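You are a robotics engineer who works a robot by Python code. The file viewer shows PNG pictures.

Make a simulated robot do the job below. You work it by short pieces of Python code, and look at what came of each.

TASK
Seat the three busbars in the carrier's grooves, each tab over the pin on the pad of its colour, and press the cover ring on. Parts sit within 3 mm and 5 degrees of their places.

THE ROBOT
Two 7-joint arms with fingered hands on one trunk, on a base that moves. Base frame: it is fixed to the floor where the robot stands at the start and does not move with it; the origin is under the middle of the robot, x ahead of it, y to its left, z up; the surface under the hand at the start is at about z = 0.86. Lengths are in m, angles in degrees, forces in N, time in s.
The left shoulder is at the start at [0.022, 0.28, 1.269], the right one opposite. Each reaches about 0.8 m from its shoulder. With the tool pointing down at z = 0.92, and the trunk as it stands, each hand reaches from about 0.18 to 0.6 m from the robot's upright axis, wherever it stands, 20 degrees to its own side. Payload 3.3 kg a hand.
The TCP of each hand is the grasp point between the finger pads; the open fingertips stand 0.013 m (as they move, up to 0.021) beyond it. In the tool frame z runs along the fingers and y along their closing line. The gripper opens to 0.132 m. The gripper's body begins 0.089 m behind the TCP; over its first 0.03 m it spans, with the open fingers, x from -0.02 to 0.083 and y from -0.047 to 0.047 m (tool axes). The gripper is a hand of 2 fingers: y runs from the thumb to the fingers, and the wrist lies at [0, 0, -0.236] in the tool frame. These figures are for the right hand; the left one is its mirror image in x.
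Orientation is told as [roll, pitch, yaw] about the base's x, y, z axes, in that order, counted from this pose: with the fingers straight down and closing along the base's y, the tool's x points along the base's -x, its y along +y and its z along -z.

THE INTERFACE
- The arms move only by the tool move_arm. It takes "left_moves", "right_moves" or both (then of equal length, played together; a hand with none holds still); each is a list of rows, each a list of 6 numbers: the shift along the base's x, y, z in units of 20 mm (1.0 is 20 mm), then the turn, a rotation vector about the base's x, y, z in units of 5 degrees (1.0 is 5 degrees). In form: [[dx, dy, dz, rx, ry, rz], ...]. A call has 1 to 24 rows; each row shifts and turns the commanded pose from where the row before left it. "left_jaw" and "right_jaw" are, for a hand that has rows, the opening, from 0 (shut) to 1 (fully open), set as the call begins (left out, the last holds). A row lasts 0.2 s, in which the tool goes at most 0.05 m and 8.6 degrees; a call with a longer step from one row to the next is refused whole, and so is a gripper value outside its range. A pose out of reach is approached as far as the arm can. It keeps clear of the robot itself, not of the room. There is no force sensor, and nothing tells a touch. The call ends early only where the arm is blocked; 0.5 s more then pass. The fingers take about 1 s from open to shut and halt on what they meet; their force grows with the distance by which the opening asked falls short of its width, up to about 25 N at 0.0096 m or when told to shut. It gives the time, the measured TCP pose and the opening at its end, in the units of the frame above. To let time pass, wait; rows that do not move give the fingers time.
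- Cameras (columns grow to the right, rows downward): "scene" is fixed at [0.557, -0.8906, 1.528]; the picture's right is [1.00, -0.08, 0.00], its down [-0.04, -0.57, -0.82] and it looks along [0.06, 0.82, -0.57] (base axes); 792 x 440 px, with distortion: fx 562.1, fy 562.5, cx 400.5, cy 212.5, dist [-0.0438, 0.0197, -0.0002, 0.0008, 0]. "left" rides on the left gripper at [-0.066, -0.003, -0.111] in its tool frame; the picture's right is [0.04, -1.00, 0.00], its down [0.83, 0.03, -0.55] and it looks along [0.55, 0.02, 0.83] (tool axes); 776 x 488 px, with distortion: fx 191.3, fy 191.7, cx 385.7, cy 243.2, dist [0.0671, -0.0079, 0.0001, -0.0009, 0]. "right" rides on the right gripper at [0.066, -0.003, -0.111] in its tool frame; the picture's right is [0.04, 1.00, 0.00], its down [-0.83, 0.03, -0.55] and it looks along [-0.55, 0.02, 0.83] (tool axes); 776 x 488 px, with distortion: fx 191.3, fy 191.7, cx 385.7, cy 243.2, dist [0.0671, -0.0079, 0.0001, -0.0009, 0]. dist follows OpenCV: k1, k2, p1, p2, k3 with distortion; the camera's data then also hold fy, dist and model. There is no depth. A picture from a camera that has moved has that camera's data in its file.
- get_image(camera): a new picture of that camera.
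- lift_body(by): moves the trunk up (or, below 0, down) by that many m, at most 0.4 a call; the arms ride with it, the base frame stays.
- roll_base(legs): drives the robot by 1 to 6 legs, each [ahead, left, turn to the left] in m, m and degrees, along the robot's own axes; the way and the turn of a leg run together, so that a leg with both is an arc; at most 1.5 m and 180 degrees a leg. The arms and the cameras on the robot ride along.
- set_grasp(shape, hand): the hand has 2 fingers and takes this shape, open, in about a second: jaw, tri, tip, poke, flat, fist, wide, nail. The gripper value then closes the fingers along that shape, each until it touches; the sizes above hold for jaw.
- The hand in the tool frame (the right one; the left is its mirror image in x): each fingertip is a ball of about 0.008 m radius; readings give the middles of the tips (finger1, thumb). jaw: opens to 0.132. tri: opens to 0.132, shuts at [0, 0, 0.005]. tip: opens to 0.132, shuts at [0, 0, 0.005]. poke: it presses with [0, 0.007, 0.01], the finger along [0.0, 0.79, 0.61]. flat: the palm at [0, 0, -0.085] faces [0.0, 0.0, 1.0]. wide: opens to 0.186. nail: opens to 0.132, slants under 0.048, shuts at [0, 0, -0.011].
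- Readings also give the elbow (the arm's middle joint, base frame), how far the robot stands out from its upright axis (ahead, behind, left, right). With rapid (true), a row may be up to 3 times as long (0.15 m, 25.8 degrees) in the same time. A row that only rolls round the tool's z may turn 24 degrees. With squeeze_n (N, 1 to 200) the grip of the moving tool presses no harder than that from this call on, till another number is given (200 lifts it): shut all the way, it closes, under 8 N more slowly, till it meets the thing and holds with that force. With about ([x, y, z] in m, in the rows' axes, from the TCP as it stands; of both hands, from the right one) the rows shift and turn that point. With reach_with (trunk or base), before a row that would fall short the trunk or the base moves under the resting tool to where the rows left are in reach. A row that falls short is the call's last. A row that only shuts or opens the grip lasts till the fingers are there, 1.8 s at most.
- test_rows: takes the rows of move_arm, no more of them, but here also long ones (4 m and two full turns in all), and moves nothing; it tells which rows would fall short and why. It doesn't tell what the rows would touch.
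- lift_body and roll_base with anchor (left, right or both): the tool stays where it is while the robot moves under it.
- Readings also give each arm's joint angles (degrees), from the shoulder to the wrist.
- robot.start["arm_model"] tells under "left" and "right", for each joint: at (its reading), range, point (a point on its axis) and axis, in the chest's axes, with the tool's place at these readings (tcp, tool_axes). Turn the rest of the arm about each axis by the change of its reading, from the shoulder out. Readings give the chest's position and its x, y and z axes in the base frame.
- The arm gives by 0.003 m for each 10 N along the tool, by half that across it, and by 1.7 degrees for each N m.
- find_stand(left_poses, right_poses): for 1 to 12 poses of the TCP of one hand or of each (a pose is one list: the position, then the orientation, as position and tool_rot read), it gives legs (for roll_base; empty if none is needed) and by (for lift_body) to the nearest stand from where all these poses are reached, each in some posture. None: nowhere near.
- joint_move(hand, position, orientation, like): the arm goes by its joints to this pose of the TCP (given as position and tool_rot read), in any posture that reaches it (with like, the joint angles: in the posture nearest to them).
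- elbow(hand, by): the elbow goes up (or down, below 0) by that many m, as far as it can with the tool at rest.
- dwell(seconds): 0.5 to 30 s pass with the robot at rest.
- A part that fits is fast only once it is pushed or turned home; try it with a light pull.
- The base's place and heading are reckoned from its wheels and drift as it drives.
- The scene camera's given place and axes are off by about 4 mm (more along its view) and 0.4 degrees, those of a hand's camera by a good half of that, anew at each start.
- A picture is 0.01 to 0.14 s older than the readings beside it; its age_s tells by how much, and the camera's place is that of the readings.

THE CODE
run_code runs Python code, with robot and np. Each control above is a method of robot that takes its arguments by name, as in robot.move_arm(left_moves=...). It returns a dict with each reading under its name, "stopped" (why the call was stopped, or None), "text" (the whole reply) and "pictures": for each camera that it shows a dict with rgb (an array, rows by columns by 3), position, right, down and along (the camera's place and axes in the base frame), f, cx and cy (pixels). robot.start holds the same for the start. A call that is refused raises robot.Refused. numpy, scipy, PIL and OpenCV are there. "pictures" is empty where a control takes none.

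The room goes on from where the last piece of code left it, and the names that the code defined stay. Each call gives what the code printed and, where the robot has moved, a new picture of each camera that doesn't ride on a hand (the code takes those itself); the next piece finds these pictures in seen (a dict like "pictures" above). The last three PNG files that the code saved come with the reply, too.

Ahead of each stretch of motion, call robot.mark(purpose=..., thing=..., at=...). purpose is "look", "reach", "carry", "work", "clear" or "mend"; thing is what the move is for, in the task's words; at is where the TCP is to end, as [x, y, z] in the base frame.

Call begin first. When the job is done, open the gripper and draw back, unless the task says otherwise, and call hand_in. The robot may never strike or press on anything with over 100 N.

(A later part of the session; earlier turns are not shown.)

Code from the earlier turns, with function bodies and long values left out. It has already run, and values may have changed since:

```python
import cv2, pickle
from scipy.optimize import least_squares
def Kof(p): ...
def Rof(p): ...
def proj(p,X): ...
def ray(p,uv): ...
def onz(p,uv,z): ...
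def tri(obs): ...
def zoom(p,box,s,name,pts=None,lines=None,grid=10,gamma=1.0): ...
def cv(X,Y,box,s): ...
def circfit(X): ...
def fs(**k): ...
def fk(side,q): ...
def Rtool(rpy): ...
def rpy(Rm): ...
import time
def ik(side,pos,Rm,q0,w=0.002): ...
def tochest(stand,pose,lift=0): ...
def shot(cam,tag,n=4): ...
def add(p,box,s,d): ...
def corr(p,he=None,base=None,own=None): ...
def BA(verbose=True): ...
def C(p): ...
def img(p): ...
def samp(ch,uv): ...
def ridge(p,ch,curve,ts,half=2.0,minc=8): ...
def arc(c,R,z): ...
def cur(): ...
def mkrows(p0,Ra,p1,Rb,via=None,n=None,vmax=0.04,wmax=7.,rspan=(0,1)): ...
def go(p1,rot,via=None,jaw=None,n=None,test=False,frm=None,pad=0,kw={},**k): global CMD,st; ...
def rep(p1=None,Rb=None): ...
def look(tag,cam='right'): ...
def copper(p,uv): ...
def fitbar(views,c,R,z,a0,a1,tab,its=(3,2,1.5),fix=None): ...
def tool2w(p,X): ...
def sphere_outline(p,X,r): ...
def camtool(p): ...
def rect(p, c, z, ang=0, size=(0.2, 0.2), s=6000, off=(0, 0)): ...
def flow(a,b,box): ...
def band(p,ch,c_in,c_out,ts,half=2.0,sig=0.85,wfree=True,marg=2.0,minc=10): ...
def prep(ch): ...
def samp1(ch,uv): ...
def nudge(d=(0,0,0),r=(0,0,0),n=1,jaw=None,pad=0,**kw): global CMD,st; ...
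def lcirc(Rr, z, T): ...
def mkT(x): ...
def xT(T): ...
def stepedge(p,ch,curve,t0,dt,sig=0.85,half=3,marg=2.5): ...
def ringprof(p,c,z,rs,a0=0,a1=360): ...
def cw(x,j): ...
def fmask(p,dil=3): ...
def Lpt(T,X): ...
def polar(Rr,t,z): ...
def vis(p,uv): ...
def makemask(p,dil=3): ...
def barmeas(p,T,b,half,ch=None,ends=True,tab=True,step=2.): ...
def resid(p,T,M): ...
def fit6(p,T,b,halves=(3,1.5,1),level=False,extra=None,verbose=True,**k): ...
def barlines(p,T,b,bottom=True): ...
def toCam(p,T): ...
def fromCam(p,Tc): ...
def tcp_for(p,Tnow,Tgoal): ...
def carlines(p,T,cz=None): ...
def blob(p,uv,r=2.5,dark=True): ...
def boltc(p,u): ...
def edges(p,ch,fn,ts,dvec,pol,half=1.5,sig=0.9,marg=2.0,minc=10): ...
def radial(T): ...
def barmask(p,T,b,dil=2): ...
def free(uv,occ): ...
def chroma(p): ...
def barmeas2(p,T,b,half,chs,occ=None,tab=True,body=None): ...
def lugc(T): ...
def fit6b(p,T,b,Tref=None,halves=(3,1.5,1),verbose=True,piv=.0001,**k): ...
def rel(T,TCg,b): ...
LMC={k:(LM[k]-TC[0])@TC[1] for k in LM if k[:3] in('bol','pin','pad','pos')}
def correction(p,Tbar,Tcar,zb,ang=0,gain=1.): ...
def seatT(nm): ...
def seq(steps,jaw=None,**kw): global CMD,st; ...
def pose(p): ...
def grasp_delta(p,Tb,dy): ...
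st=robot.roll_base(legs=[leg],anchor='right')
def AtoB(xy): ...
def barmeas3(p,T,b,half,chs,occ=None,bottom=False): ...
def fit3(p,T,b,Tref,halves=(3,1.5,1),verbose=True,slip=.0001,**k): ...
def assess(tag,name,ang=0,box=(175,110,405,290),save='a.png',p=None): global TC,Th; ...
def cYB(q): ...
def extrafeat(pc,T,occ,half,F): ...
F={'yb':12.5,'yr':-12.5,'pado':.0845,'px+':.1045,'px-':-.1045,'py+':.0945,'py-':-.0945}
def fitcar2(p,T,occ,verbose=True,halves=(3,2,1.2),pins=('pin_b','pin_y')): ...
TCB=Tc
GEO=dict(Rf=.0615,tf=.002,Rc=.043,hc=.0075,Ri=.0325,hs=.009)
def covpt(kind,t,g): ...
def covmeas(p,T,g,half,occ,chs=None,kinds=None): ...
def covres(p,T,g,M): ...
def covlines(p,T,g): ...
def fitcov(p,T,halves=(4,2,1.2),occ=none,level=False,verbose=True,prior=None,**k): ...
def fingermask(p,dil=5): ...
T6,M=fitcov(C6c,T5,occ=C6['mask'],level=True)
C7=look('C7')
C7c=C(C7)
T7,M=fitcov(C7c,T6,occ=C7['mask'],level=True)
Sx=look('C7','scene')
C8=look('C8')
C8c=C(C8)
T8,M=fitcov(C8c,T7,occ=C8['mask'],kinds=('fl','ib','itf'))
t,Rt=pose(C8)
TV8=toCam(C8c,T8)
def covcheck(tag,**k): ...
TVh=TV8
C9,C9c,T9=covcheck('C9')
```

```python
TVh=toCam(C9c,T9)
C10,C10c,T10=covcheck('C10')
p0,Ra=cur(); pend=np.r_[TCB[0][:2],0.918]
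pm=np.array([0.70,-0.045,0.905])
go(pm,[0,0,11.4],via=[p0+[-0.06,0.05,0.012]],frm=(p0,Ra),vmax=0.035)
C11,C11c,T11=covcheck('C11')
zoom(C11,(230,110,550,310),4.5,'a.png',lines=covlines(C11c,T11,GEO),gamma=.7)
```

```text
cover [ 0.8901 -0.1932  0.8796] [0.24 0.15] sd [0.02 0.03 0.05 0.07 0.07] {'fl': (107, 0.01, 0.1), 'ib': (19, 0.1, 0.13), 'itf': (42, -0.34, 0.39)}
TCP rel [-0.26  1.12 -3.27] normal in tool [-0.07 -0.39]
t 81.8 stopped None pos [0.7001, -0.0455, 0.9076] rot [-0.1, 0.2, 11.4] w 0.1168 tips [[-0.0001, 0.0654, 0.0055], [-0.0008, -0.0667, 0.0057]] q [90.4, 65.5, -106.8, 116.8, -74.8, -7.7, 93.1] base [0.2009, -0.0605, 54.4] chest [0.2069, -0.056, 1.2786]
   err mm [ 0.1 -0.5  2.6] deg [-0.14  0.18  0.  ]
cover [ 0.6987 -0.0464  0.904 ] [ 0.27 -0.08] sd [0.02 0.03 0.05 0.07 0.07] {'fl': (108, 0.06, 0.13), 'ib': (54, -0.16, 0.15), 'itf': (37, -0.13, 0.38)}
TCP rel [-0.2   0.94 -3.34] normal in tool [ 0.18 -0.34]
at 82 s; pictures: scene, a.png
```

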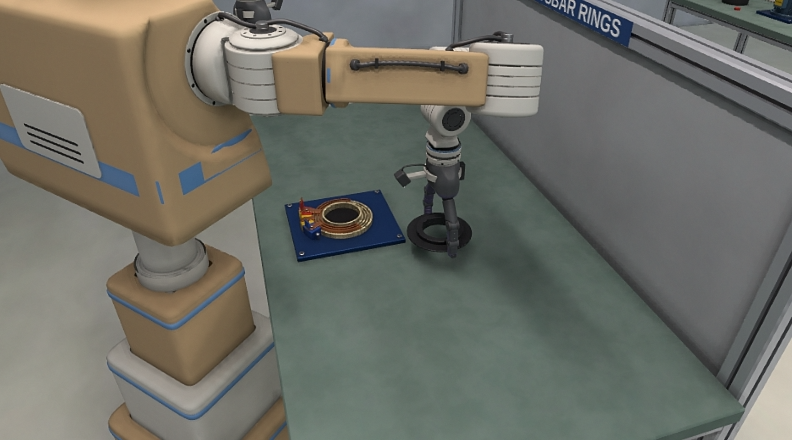

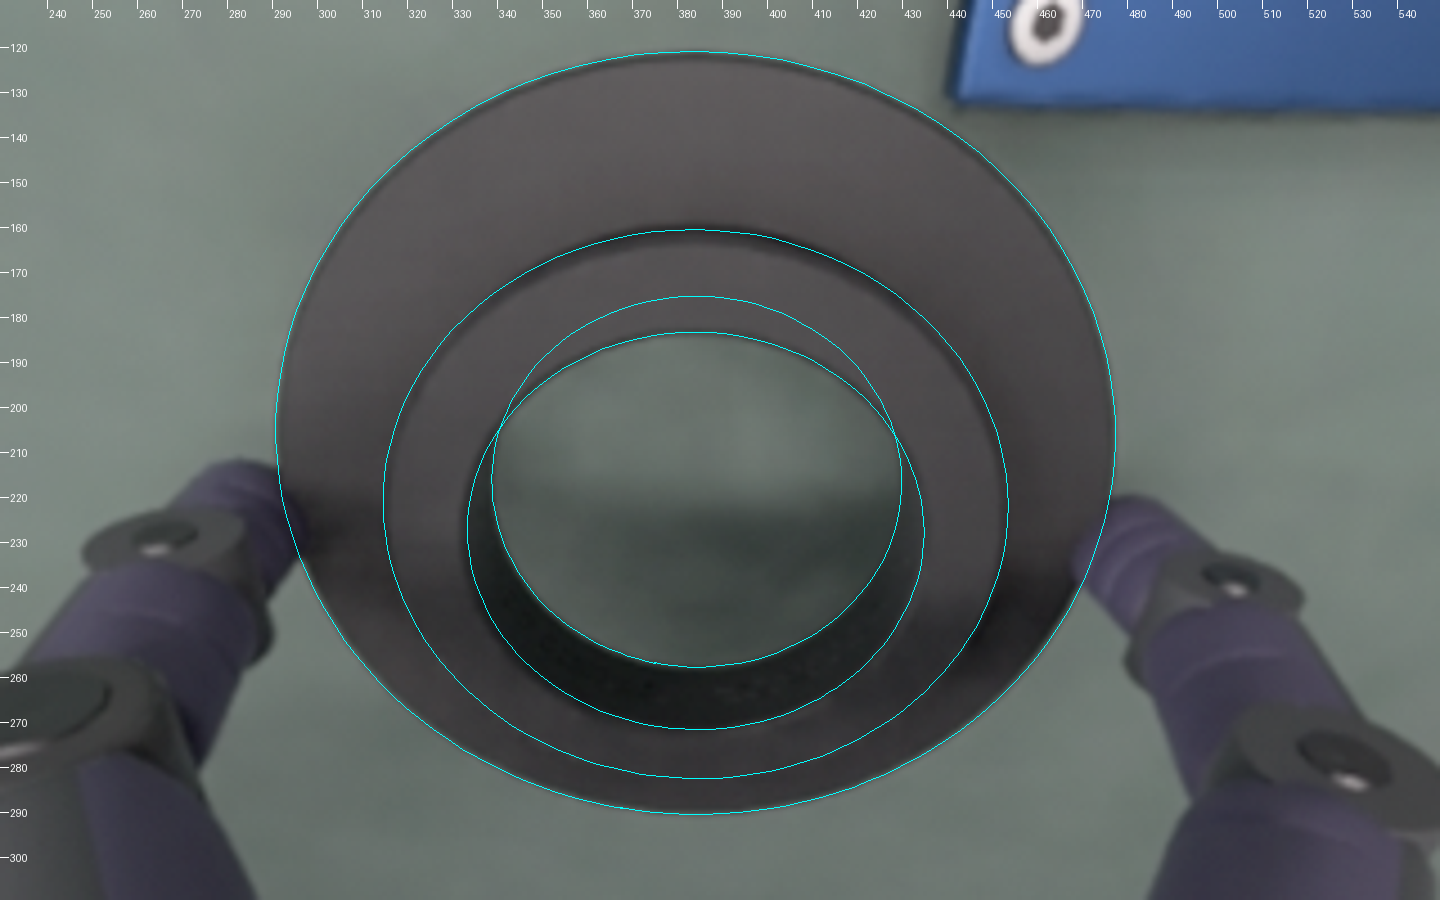

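```python
TVh=toCam(C11c,T11)
t,Rt=pose(C11); off=t-T11[0]
p1=np.r_[.5172,.0509,0.9105]+off; print(p1)
p0=(t+cur()[0])/2
go(p1,[-0.2,0.1,11.4],via=[[0.655,-0.018,0.919],[0.55,0.036,0.921]],frm=(p0,cur()[1]),vmax=0.025)
time.sleep(.5)
C12=look('C12'); C12c=C(C12); C12['mask']=C8['mask']
zoom(C12,(0,0,776,488),2,'a.png',grid=50,pts=proj(C12c,Lpt(TCB,np.array(list(LMC.values())))))
zoom(C12,(250,50,520,310),5,'b.png',gamma=.7,lines=covlines(C12c,fromCam(C12c,TVh),GEO))
```

```text
[0.51720947 0.05187004 0.91383481]
t 85.0 stopped None pos [0.5199, 0.0532, 0.9121] rot [-0.1, 0.2, 11.4] w 0.1148 tips [[0.0004, 0.0645, 0.0059], [0.0, -0.0682, 0.0055]] q [92.8, 24.7, -112.4, 125.7, -71.1, -10.6, 141.6] base [0.2009, -0.0604, 54.4] chest [0.2061, -0.0553, 1.2866]
   err mm [ 2.7  1.3 -1.7] deg [ 0.08  0.12 -0.  ]
at 85 s; pictures: scene, a.png, b.png
```

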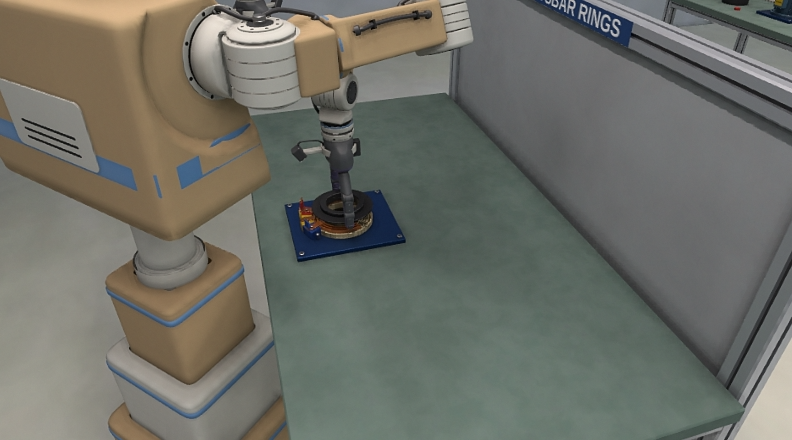

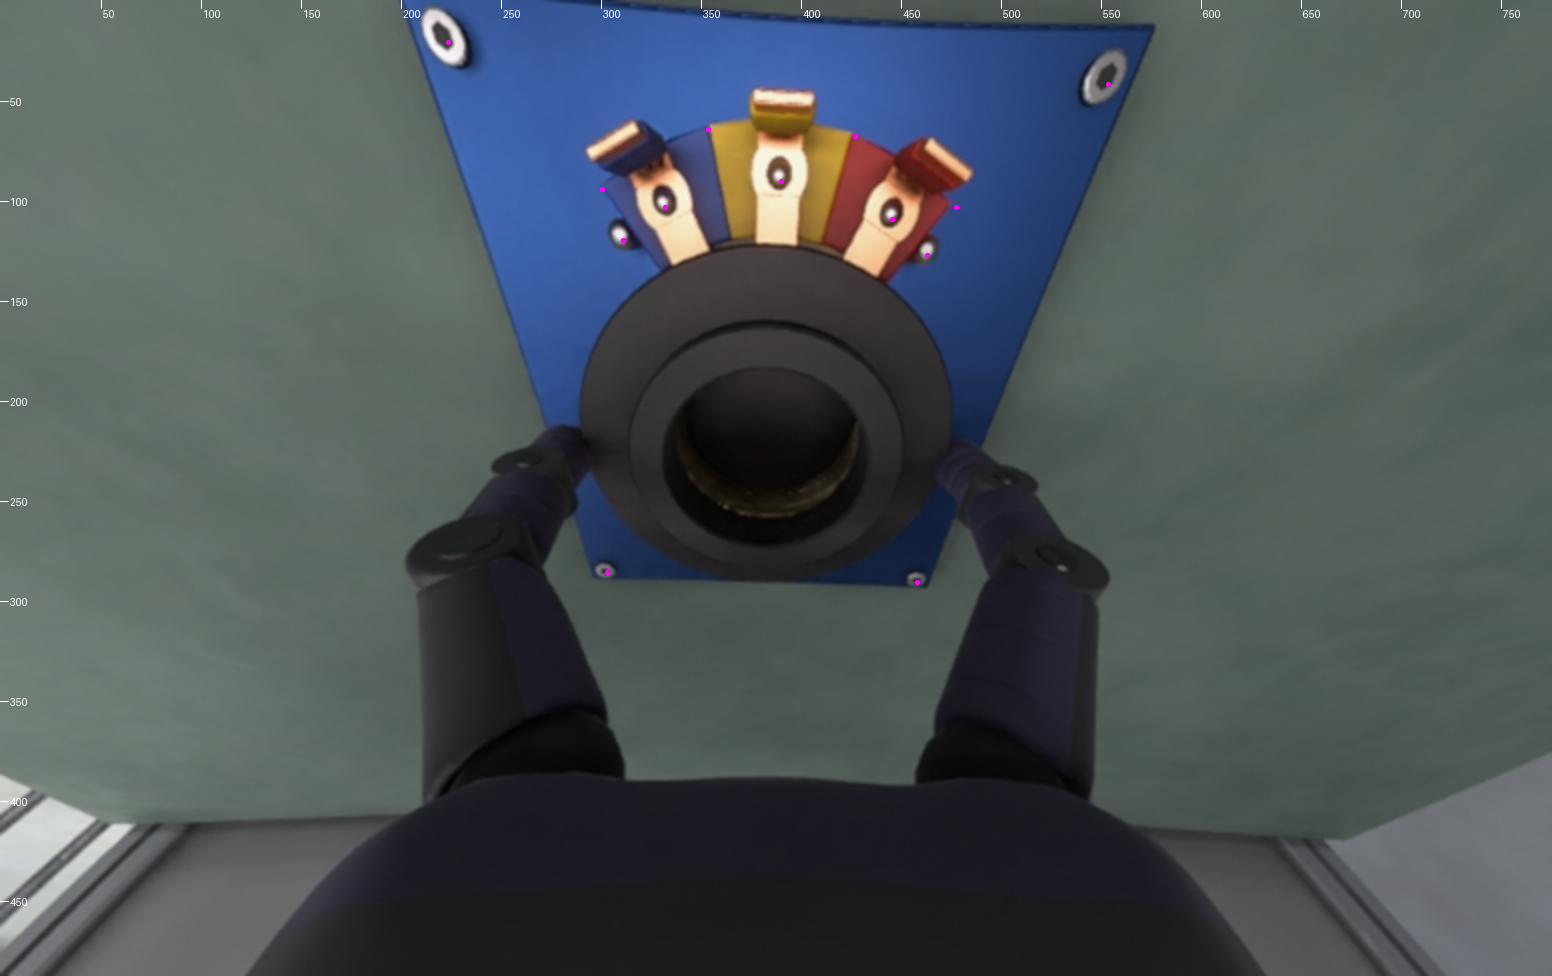

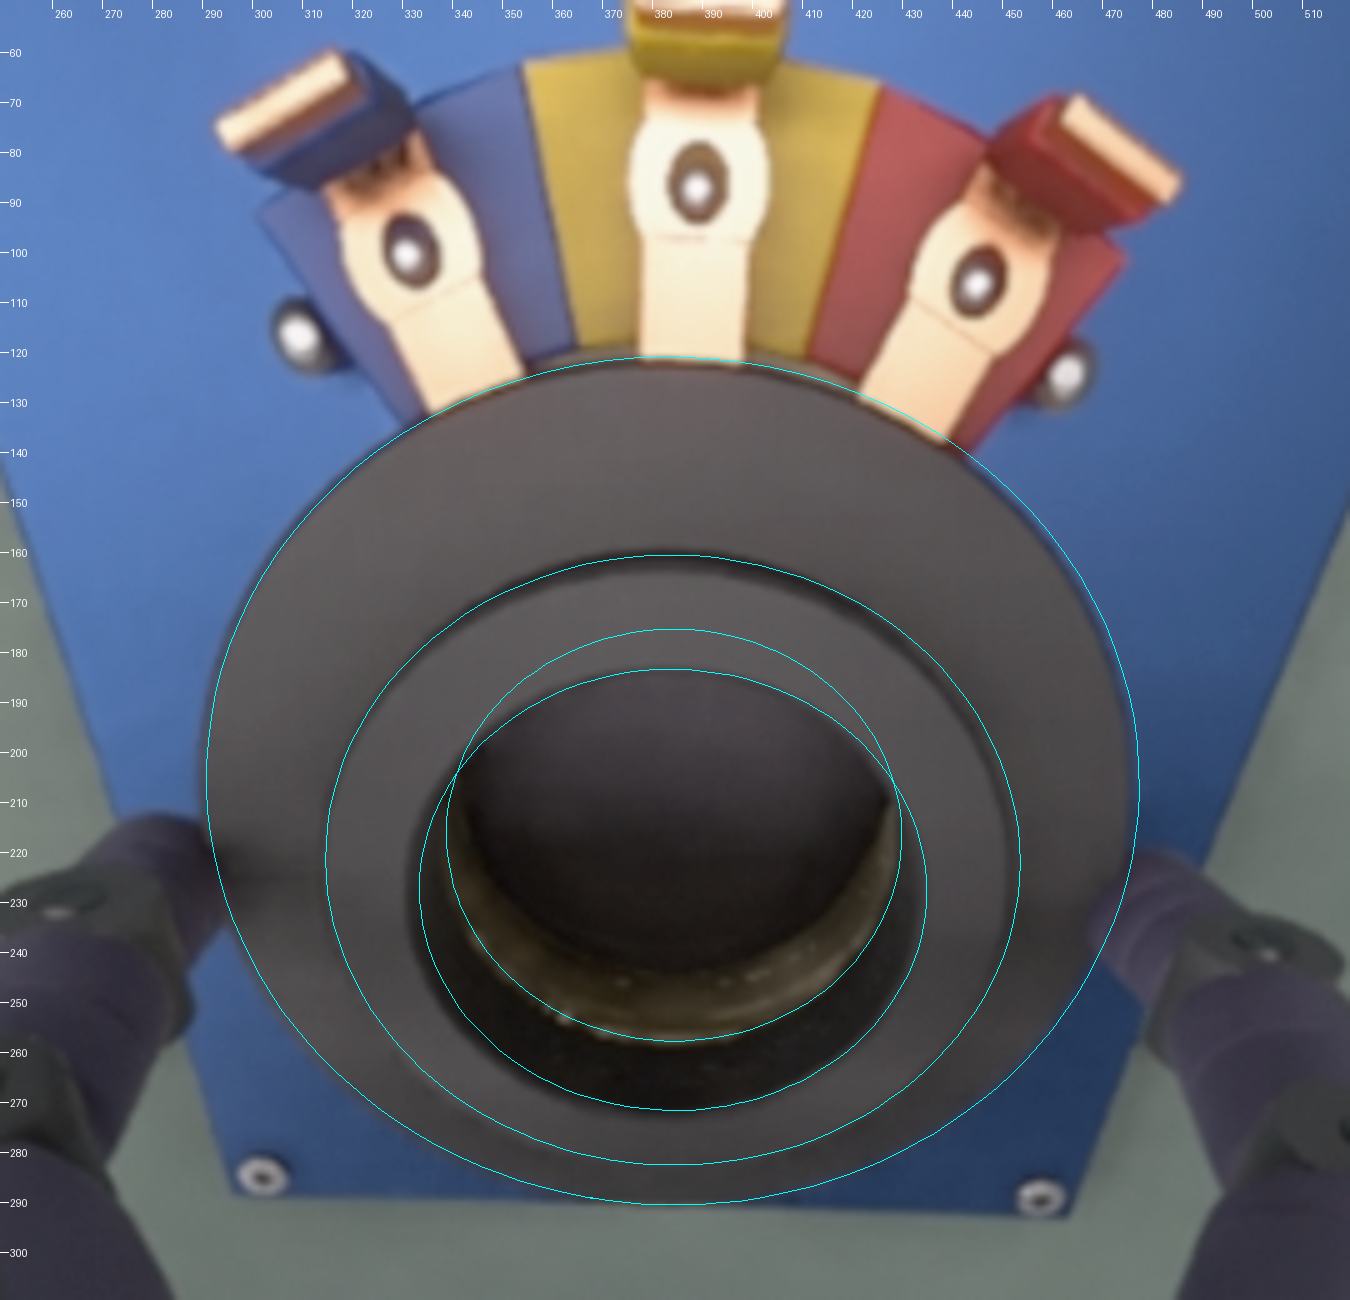

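```python
BOLT={k:np.array([np.sign(v[0])*.0952,np.sign(v[1])*.0852,-.0081]) for k,v in LMC.items() if k.startswith('bolt')}
def boltc2(p,u,r0=4):
    I=img(p)[...,0]; s=6; r=20
    X,Y=np.meshgrid(np.arange(-r,r,1/s),np.arange(-r,r,1/s)); v=samp(I,np.stack([u[0]+X,u[1]+Y],-1))
    from scipy.ndimage import label
    near=X*X+Y*Y<=r0**2; k=np.unravel_index(np.where(near,v,999).argmin(),v.shape); lo=v[k]; best=None
    for th in np.arange(lo+3,255,2.):
        lab,_=label(v<th); m=lab==lab[k]
        if m[0].any() or m[-1].any() or m[:,0].any() or m[:,-1].any(): break
        best=th
    if best is None: return None
    lab,_=label(v<lo+(best-lo)*.55); m=lab==lab[k]
    return np.array([u[0]+X[m].mean(),u[1]+Y[m].mean()])
def covmask(pc,T):
    m=np.zeros((488,776),np.uint8); t=np.linspace(0,6.29,90)
    cv2.fillPoly(m,[np.round(proj(pc,Lpt(T,polar(GEO['Rf']+.002,t,0)))).astype(np.int32)],1); return m>0
def fitcar3(pc,T,occ,verbose=True):
    x=xT(T)
    for it in range(3):
        T=mkT(x); M=[]
        for k,X in BOLT.items():
            u=proj(pc,Lpt(T,X))[0]
            if not(8<u[0]<768 and 7<u[1]<480): continue
            b=boltc2(pc,u,3 if u[1]<150 else 2)
            if b is not None and np.linalg.norm(b-u)<7:
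                for n in([1.,0],[0,1.]): M.append((X,b,np.array(n),1.5 if u[1]<150 else 2.5,k))
        if it:
            for m in extrafeat(pc,T,occ,2,F): M.append(m[:3]+(.25 if m[4][:2] in('px','py') else .5,m[4]))
            for k,a in(('pin_y',0),('pin_b',25),('pin_r',-25)):
                X=polar(.0731,np.radians(a+.15),.0103)[0]; u=proj(pc,Lpt(T,X))[0]; b=blob(dict(f32=np.repeat(img(pc)[...,2:3],3,2)),u,3.5,False)
                for n in([1.,0],[0,1.]): M.append((X,b,np.array(n),.3,k))
        f=lambda x: np.r_[resid(pc,mkT(x),M)/.2,x[3:5]/np.radians(.5)]
        s=least_squares(f,x,x_scale=[.001]*3+[.01]*3,loss='soft_l1',f_scale=1.5); x=s.x
        if verbose and it!=1:
            r=resid(pc,mkT(x),M)/np.array([m[3] for m in M]); kinds=np.array([m[4] for m in M])
            print('car',x[:3].round(4),np.degrees(x[3:]).round(2),{str(k):(r[kinds==k].round(2).tolist() if (kinds==k).sum()==2 else (int((kinds==k).sum()),float(r[kinds==k].mean().round(2)))) for k in np.unique(kinds)})
    return mkT(x)
def assessC(tag,p=None,save='a.png'):
    global TVh,TCB
    p=p or look(tag); pc=C(p); p['mask']=C8['mask']; I=img(p)
    Tp=fromCam(pc,TVh); occ=p['mask'].copy()
    # leave out the stretch of rim over the pads and beyond the plate's far edge
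    occ[:150,320:455]=True; occ[285:,:]=True
    T,M=fitcov(pc,Tp,halves=(3,1.5,1.2),occ=occ,kinds=('fl','itf'),chs={'fl':(prep(I[...,2]),1,15)})
    t,Rt=pose(p); print('TCP rel',((t-T[0])@Rt*1000).round(2),'normal in tool',np.degrees(Rt.T@T[1][:,2])[:2].round(2))
    Tc=fitcar3(pc,TCB,p['mask']|covmask(pc,T))
    TVh=toCam(pc,T); TCB=Tc
    sp=(Lpt(T,[0,0,-GEO['hs']])[0]-Tc[0]); n=Tc[1].T@T[1][:,2]
    spw=sp-Tc[1][:,2]*(sp@Tc[1][:,2])
    print('spigot offset world mm',(spw*1000).round(2),'spigot bottom over hub top',round((sp@Tc[1][:,2]-.0093)*1000,2),'flange top over walls',round(((T[0]-Tc[0])@Tc[1][:,2])*1000,2),'tilt',np.degrees(np.cross(T[1][:,2],Tc[1][:,2])).round(2))
    tt=np.linspace(0,6.29,120)
    zoom(p,(250,50,520,310),5,save,gamma=.7,lines=covlines(pc,T,GEO)[:3],pts=proj(pc,lcirc(.036,.0093,Tc)(tt[::3])))
    return p,T,Tc,spw
p,T,Tc,spw=assessC('C12',C12)
```

```text
cover [0.5182 0.0504 0.9097] [-0.16  0.49] sd [0.05 0.04 0.06 0.09 0.14] {'fl': (65, 0.04, 0.17), 'itf': (36, -0.4, 0.42)}
TCP rel [-0.06  1.68 -2.72] normal in tool [-0.38 -0.06]
car [0.5166 0.0503 0.8814] [-2.7000e-01  1.6000e-01 -1.6848e+02] {'bolt_fl': [0.22, 0.03], 'bolt_fr': [0.01, -0.08], 'bolt_nl': [-0.06, 0.11], 'bolt_nr': [-0.09, -0.04]}
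car [0.5163 0.0506 0.8813] [  -0.      0.22 -168.54] {'bolt_fl': [0.34, -0.29], 'bolt_fr': [0.05, 0.04], 'bolt_nl': [0.15, 0.16], 'bolt_nr': [0.24, -1.01], 'pado': (1, 1.97), 'pin_b': [0.24, -0.78], 'pin_r': [-0.12, -0.86], 'pin_y': [0.11, -0.95], 'px+': (13, -0.56), 'px-': (13, 0.07), 'py+': (17, 0.11), 'py-': (18, -0.01), 'yb': (12, 0.57), 'yr': (12, -0.04)}
spigot offset world mm [ 1.84 -0.25  0.01] spigot bottom over hub top 9.35 flange top over walls 28.33 tilt [ 0.21 -0.7   0.  ]
at 85 s; pictures: a.png
```

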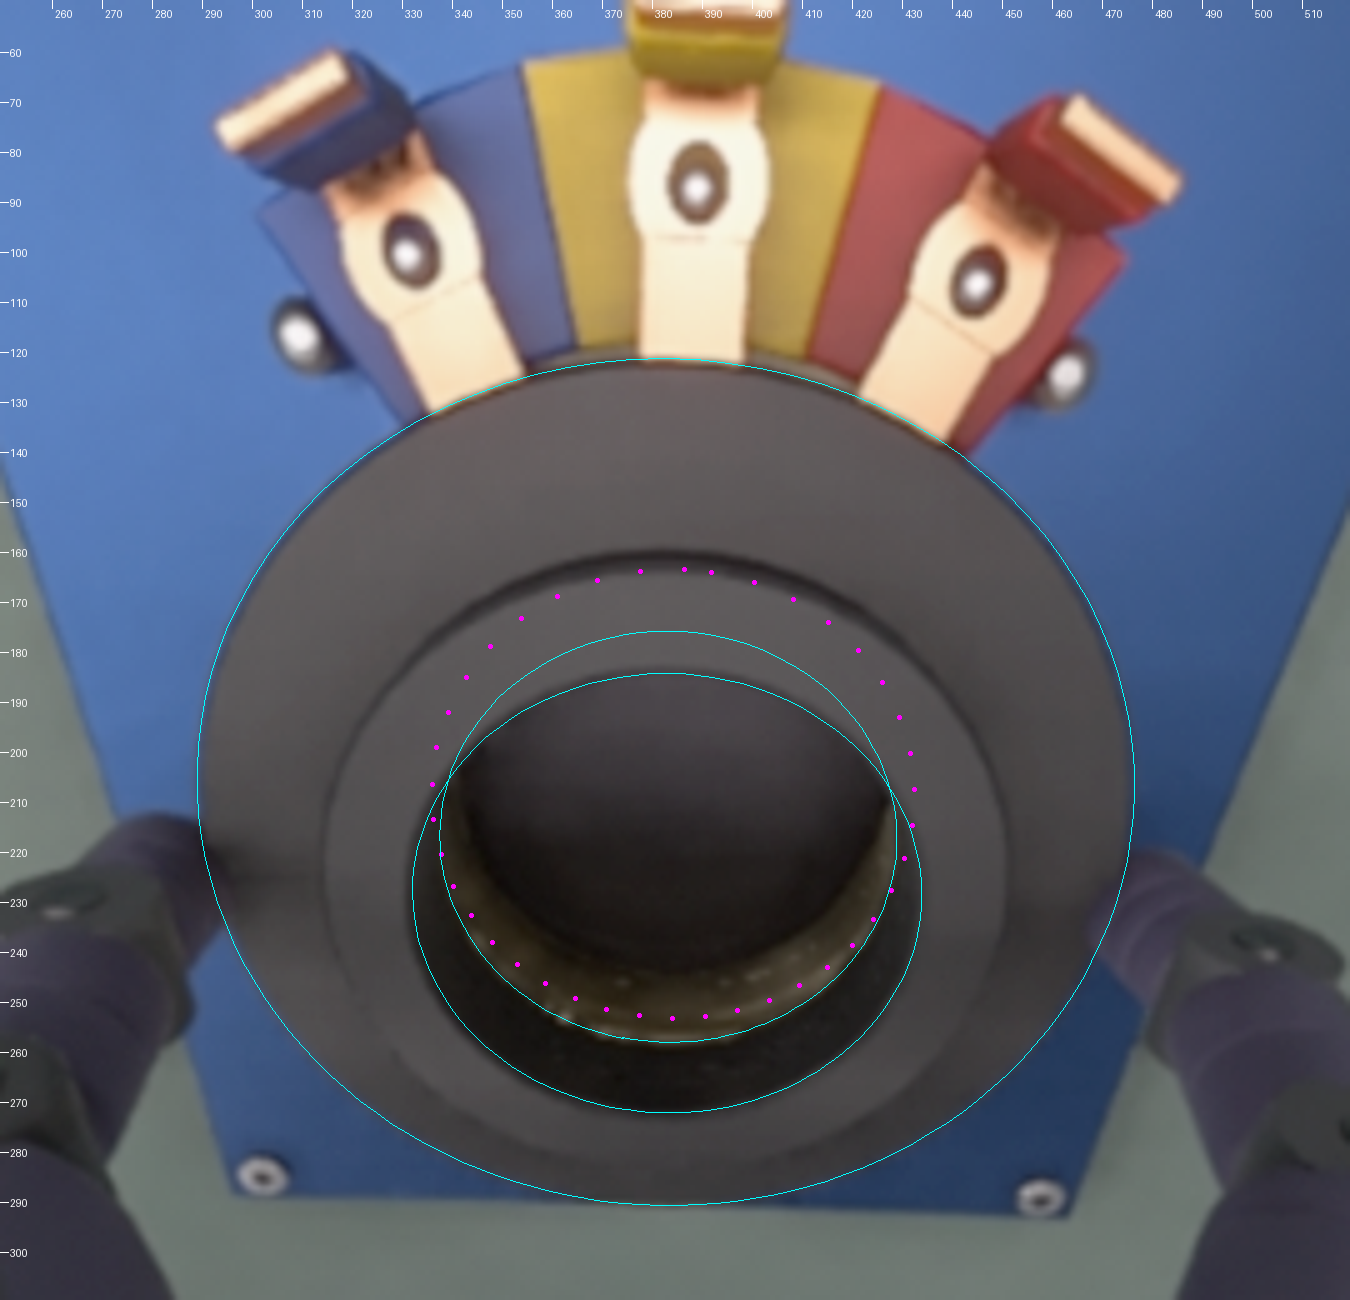

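```python
seq([(-0.0005,0,-0.002,0.05,-0.2,0),(-0.0002,0,-0.003,0.05,-0.2,0),(0,0,-0.0022)])
time.sleep(.3)
p,T,Tc,spw=assessC('C13')
```

```text
t 86.1 stopped None pos [0.5173, 0.0509, 0.9045] rot [-0.3, -0.3, 11.5] w 0.1148 tips [[0.0004, 0.0645, 0.0059], [0.0, -0.0682, 0.0055]] q [91.6, 23.8, -113.0, 124.7, -71.1, -11.9, 141.7] base [0.2009, -0.0604, 54.4] chest [0.2062, -0.0553, 1.2866]
cover [0.5175 0.0502 0.9007] [-0.26 -0.07] sd [0.05 0.04 0.06 0.08 0.13] {'fl': (65, 0.03, 0.16), 'itf': (36, -0.22, 0.33)}
TCP rel [-0.12  1.69 -2.8 ] normal in tool [-0.24 -0.04]
car [0.5172 0.0498 0.88  ] [-1.9000e-01  1.6000e-01 -1.6847e+02] {'bolt_fl': [0.14, 0.03], 'bolt_fr': [0.01, -0.07], 'bolt_nl': [-0.06, 0.09], 'bolt_nr': [-0.07, -0.04]}
car [0.5169 0.0501 0.88  ] [ 2.0000e-02  2.2000e-01 -1.6852e+02] {'bolt_fl': [0.28, -0.24], 'bolt_fr': [0.05, 0.02], 'bolt_nl': [0.11, 0.14], 'bolt_nr': [0.25, -0.86], 'pado': (1, 2.06), 'pin_b': [0.29, -0.89], 'pin_r': [-0.11, -0.78], 'pin_y': [0.16, -0.99], 'px+': (8, -0.96), 'px-': (20, 0.11), 'py+': (17, 0.14), 'py-': (18, 0.05), 'yb': (12, 0.56), 'yr': (12, -0.06)}
spigot offset world mm [0.67 0.05 0.  ] spigot bottom over hub top 1.72 flange top over walls 20.7 tilt [ 0.28 -0.15  0.  ]
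at 86 s; pictures: scene, a.png
```

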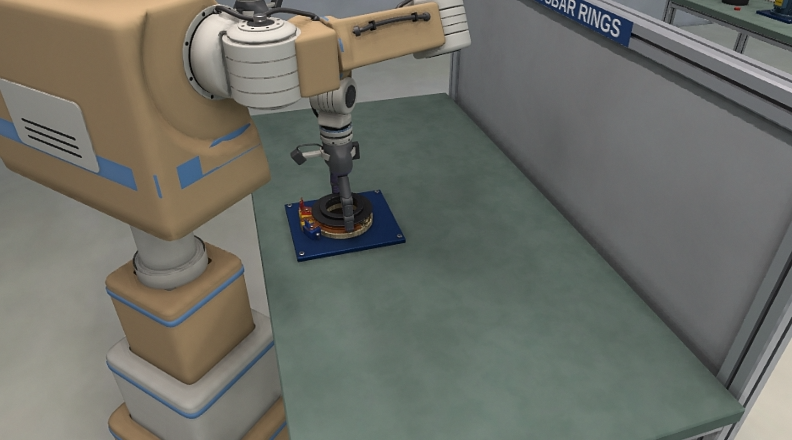

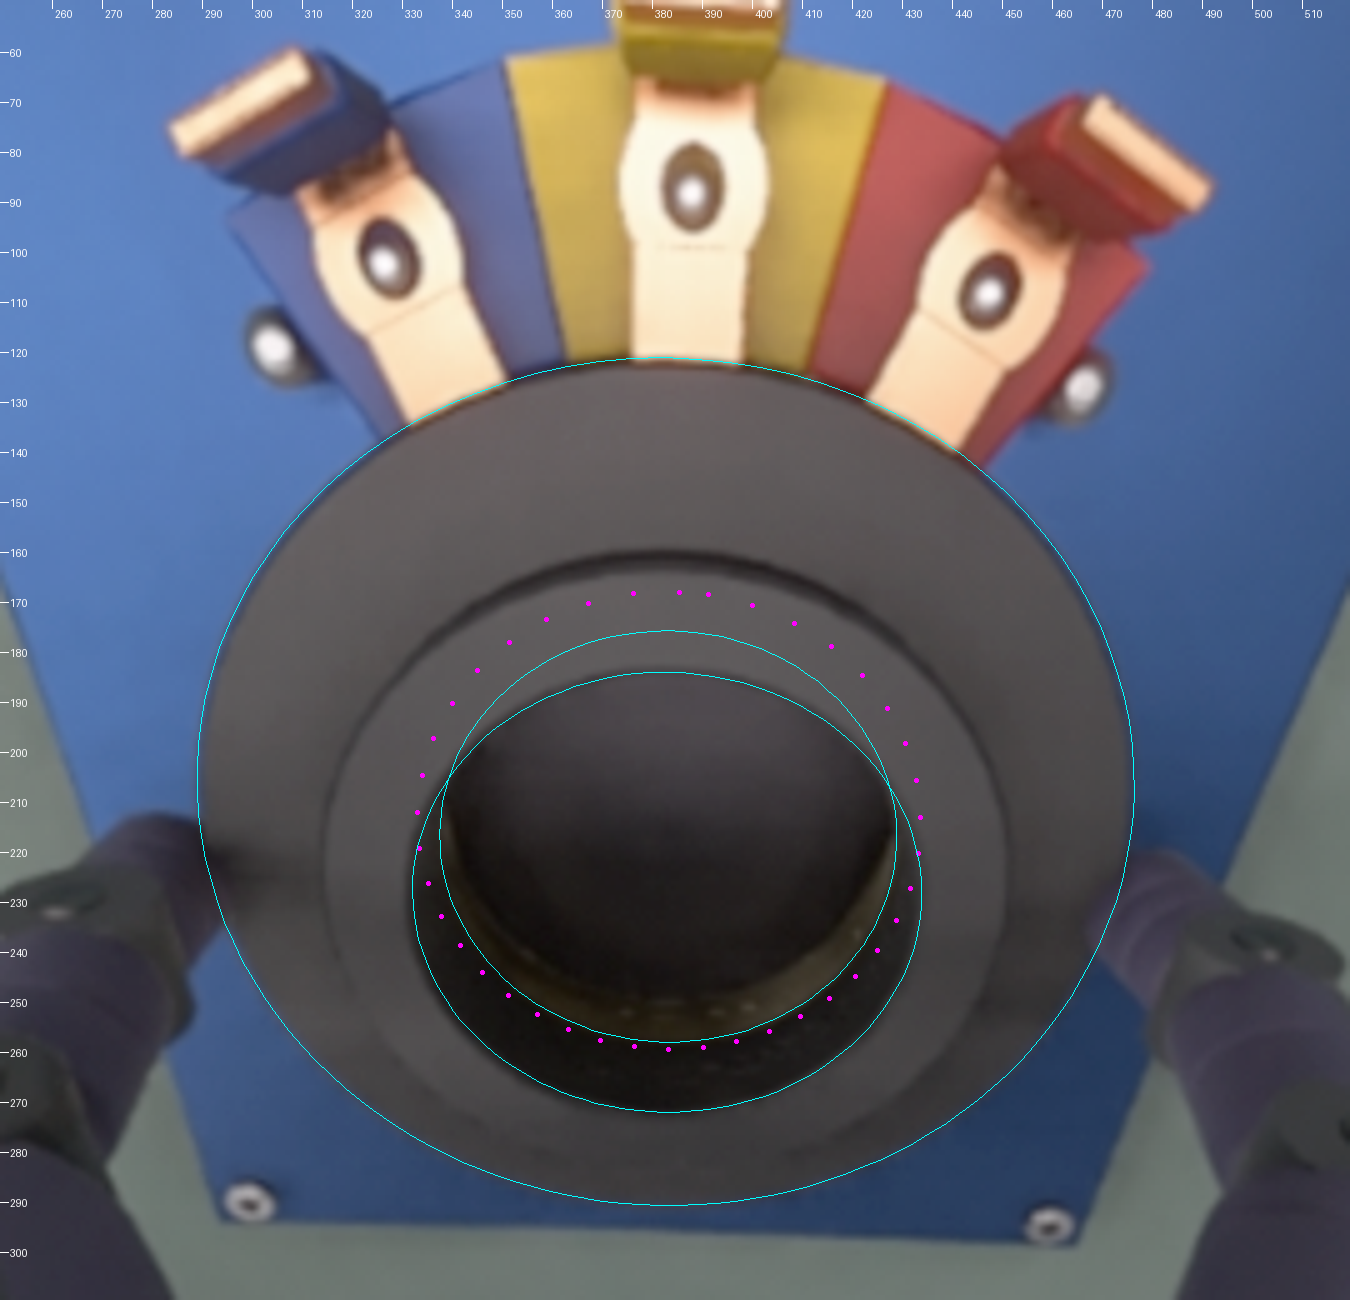

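```python
seq([(-0.0003,-0.0001,-0.001),(0,0,-0.002),(0,0,-0.0018)])
p,T,Tc,spw=assessC('C14')
```

```text
t 87.1 stopped None pos [0.5167, 0.0531, 0.8998] rot [-0.2, -0.3, 11.5] w 0.1149 tips [[0.0004, 0.0645, 0.0059], [0.0, -0.0682, 0.0055]] q [90.7, 23.5, -113.3, 123.9, -70.7, -12.7, 141.1] base [0.2009, -0.0605, 54.4] chest [0.2061, -0.0554, 1.2866]
cover [0.517  0.0517 0.8972] [-0.04 -0.59] sd [0.05 0.04 0.06 0.09 0.14] {'fl': (64, 0.01, 0.2), 'itf': (38, -0.19, 0.32)}
TCP rel [-0.22  1.73 -2.77] normal in tool [ 0.18 -0.02]
car [0.5174 0.0511 0.882 ] [  -0.23    0.3  -168.36] {'bolt_fr': [0.01, -0.0], 'bolt_nl': [-0.0, 0.0], 'bolt_nr': [-0.0, -0.0]}
car [0.5173 0.0514 0.8819] [-3.0000e-02  3.1000e-01 -1.6842e+02] {'bolt_fl': [0.26, -0.21], 'bolt_fr': [0.05, 0.02], 'bolt_nl': [0.05, 0.42], 'bolt_nr': [0.38, -0.6], 'pado': (1, 1.77), 'pin_b': [0.37, -0.43], 'pin_r': [-0.13, -0.54], 'pin_y': [0.15, -0.56], 'px+': (1, -1.82), 'px-': (20, 0.15), 'py+': (17, 0.12), 'py-': (17, 0.06), 'yb': (12, 0.62), 'yr': (12, -0.11)}
spigot offset world mm [-0.11  0.32 -0.  ] spigot bottom over hub top -3.65 flange top over walls 15.33 tilt [0.13 0.29 0.  ]
at 87 s; pictures: scene, a.png
```

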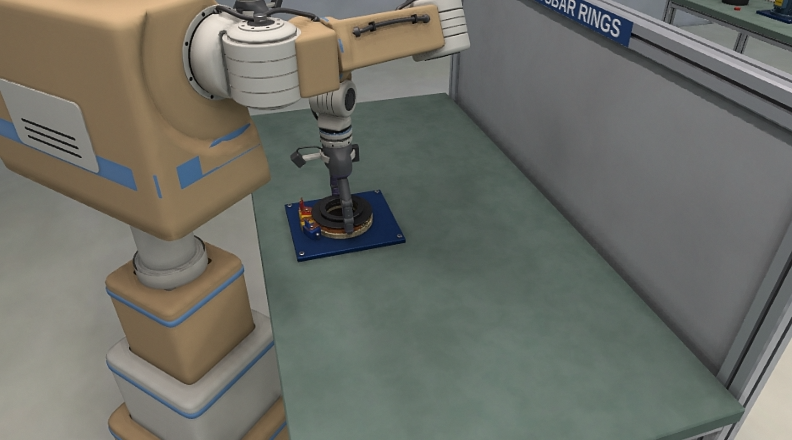

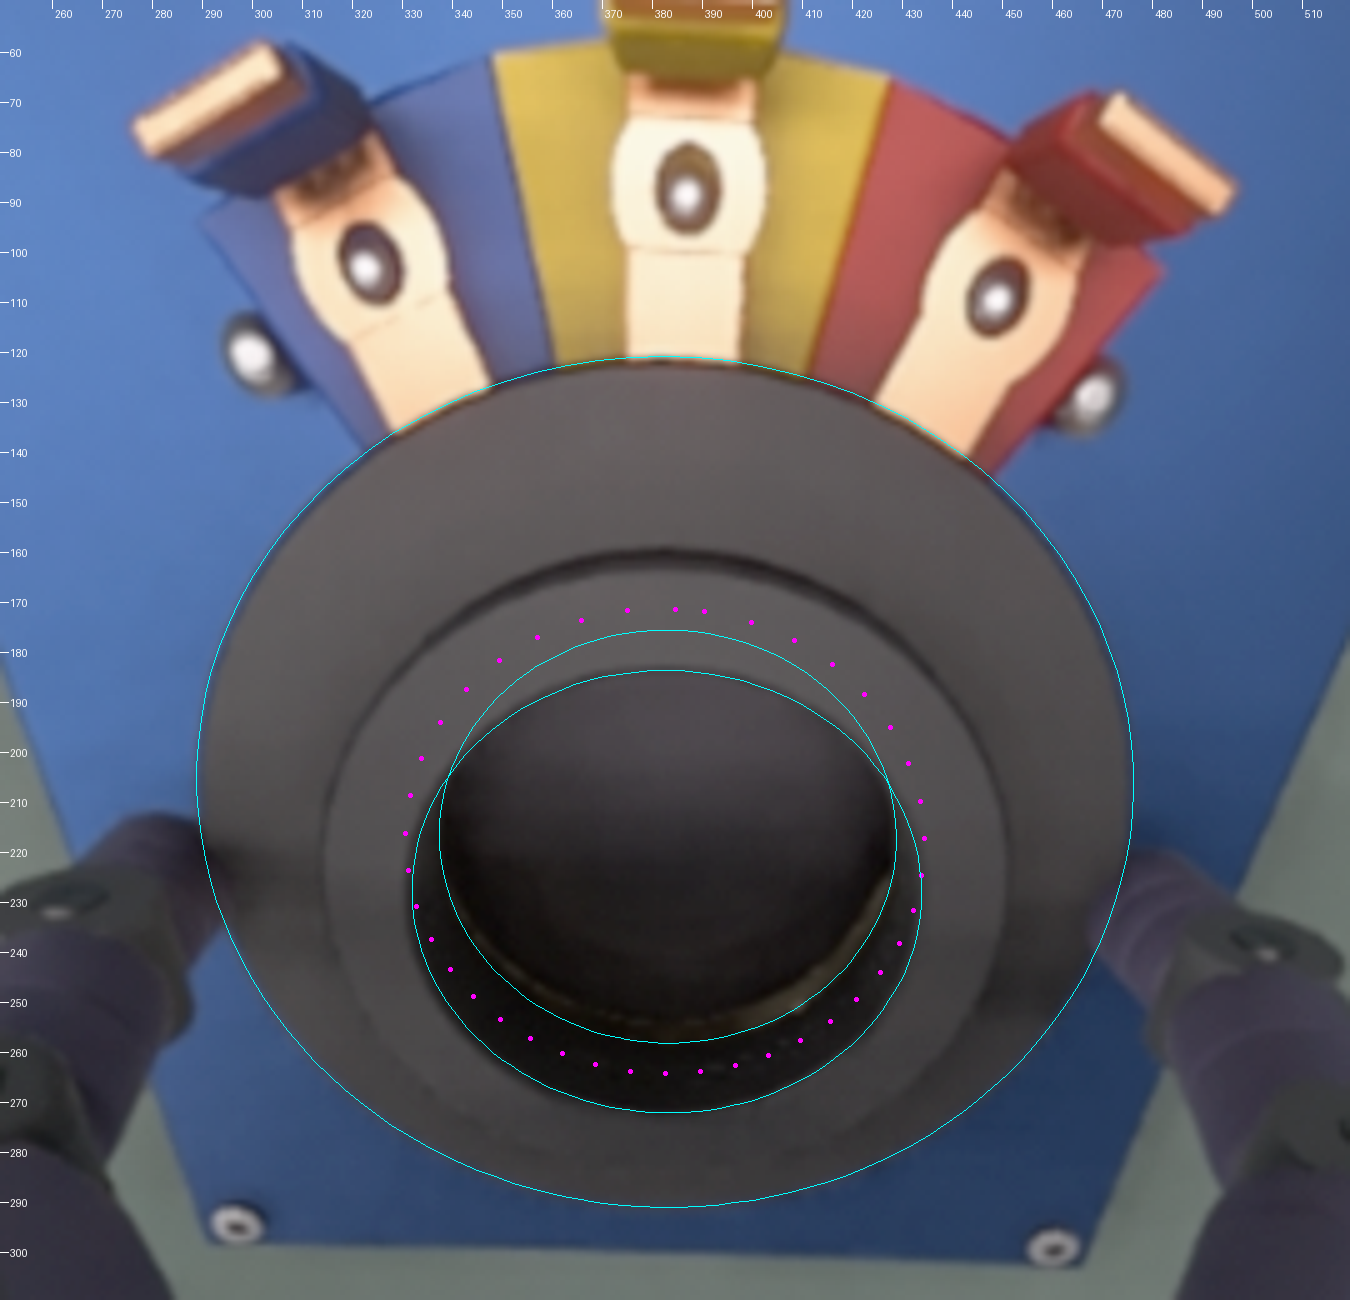

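```python
seq([(0,0,-0.0015),(0,0,-0.0015),(0,0,-0.0012)])
p,T,Tc,spw=assessC('C15')
```

```text
t 88.2 stopped None pos [0.5175, 0.0519, 0.8967] rot [-0.2, -0.3, 11.5] w 0.1149 tips [[0.0004, 0.0645, 0.0059], [0.0, -0.0682, 0.0055]] q [90.3, 23.5, -113.5, 123.6, -70.5, -13.2, 140.8] base [0.2009, -0.0604, 54.4] chest [0.2061, -0.0553, 1.2866]
cover [0.5162 0.0511 0.8941] [-0.24  0.31] sd [0.05 0.04 0.06 0.08 0.13] {'fl': (66, 0.01, 0.16), 'itf': (38, -0.13, 0.26)}
TCP rel [-0.21  1.72 -2.73] normal in tool [-0.54 -0.08]
car [0.5169 0.0512 0.881 ] [-6.400e-01  1.300e-01 -1.681e+02] {'bolt_fl': [1.54, 0.22], 'bolt_fr': [2.06, -0.17], 'bolt_nl': [-0.21, 0.17], 'bolt_nr': [-0.16, -0.18]}
car [0.5168 0.0511 0.8809] [  -0.2     0.26 -168.5 ] {'bolt_fl': [0.53, 0.05], 'bolt_fr': [0.84, -0.06], 'bolt_nl': [-1.23, 2.42], 'bolt_nr': [-0.34, -2.93], 'pado': (8, 0.31), 'pin_b': [1.18, 1.07], 'pin_r': [-0.54, 0.76], 'pin_y': [0.25, 1.06], 'px-': (20, 0.25), 'py+': (17, -1.15), 'py-': (17, 0.08), 'yb': (12, 0.49), 'yr': (12, -0.28)}
spigot offset world mm [-0.6  -0.03 -0.  ] spigot bottom over hub top -5.79 flange top over walls 13.19 tilt [ 0.49 -0.52 -0.  ]
at 88 s; pictures: scene, a.png
```

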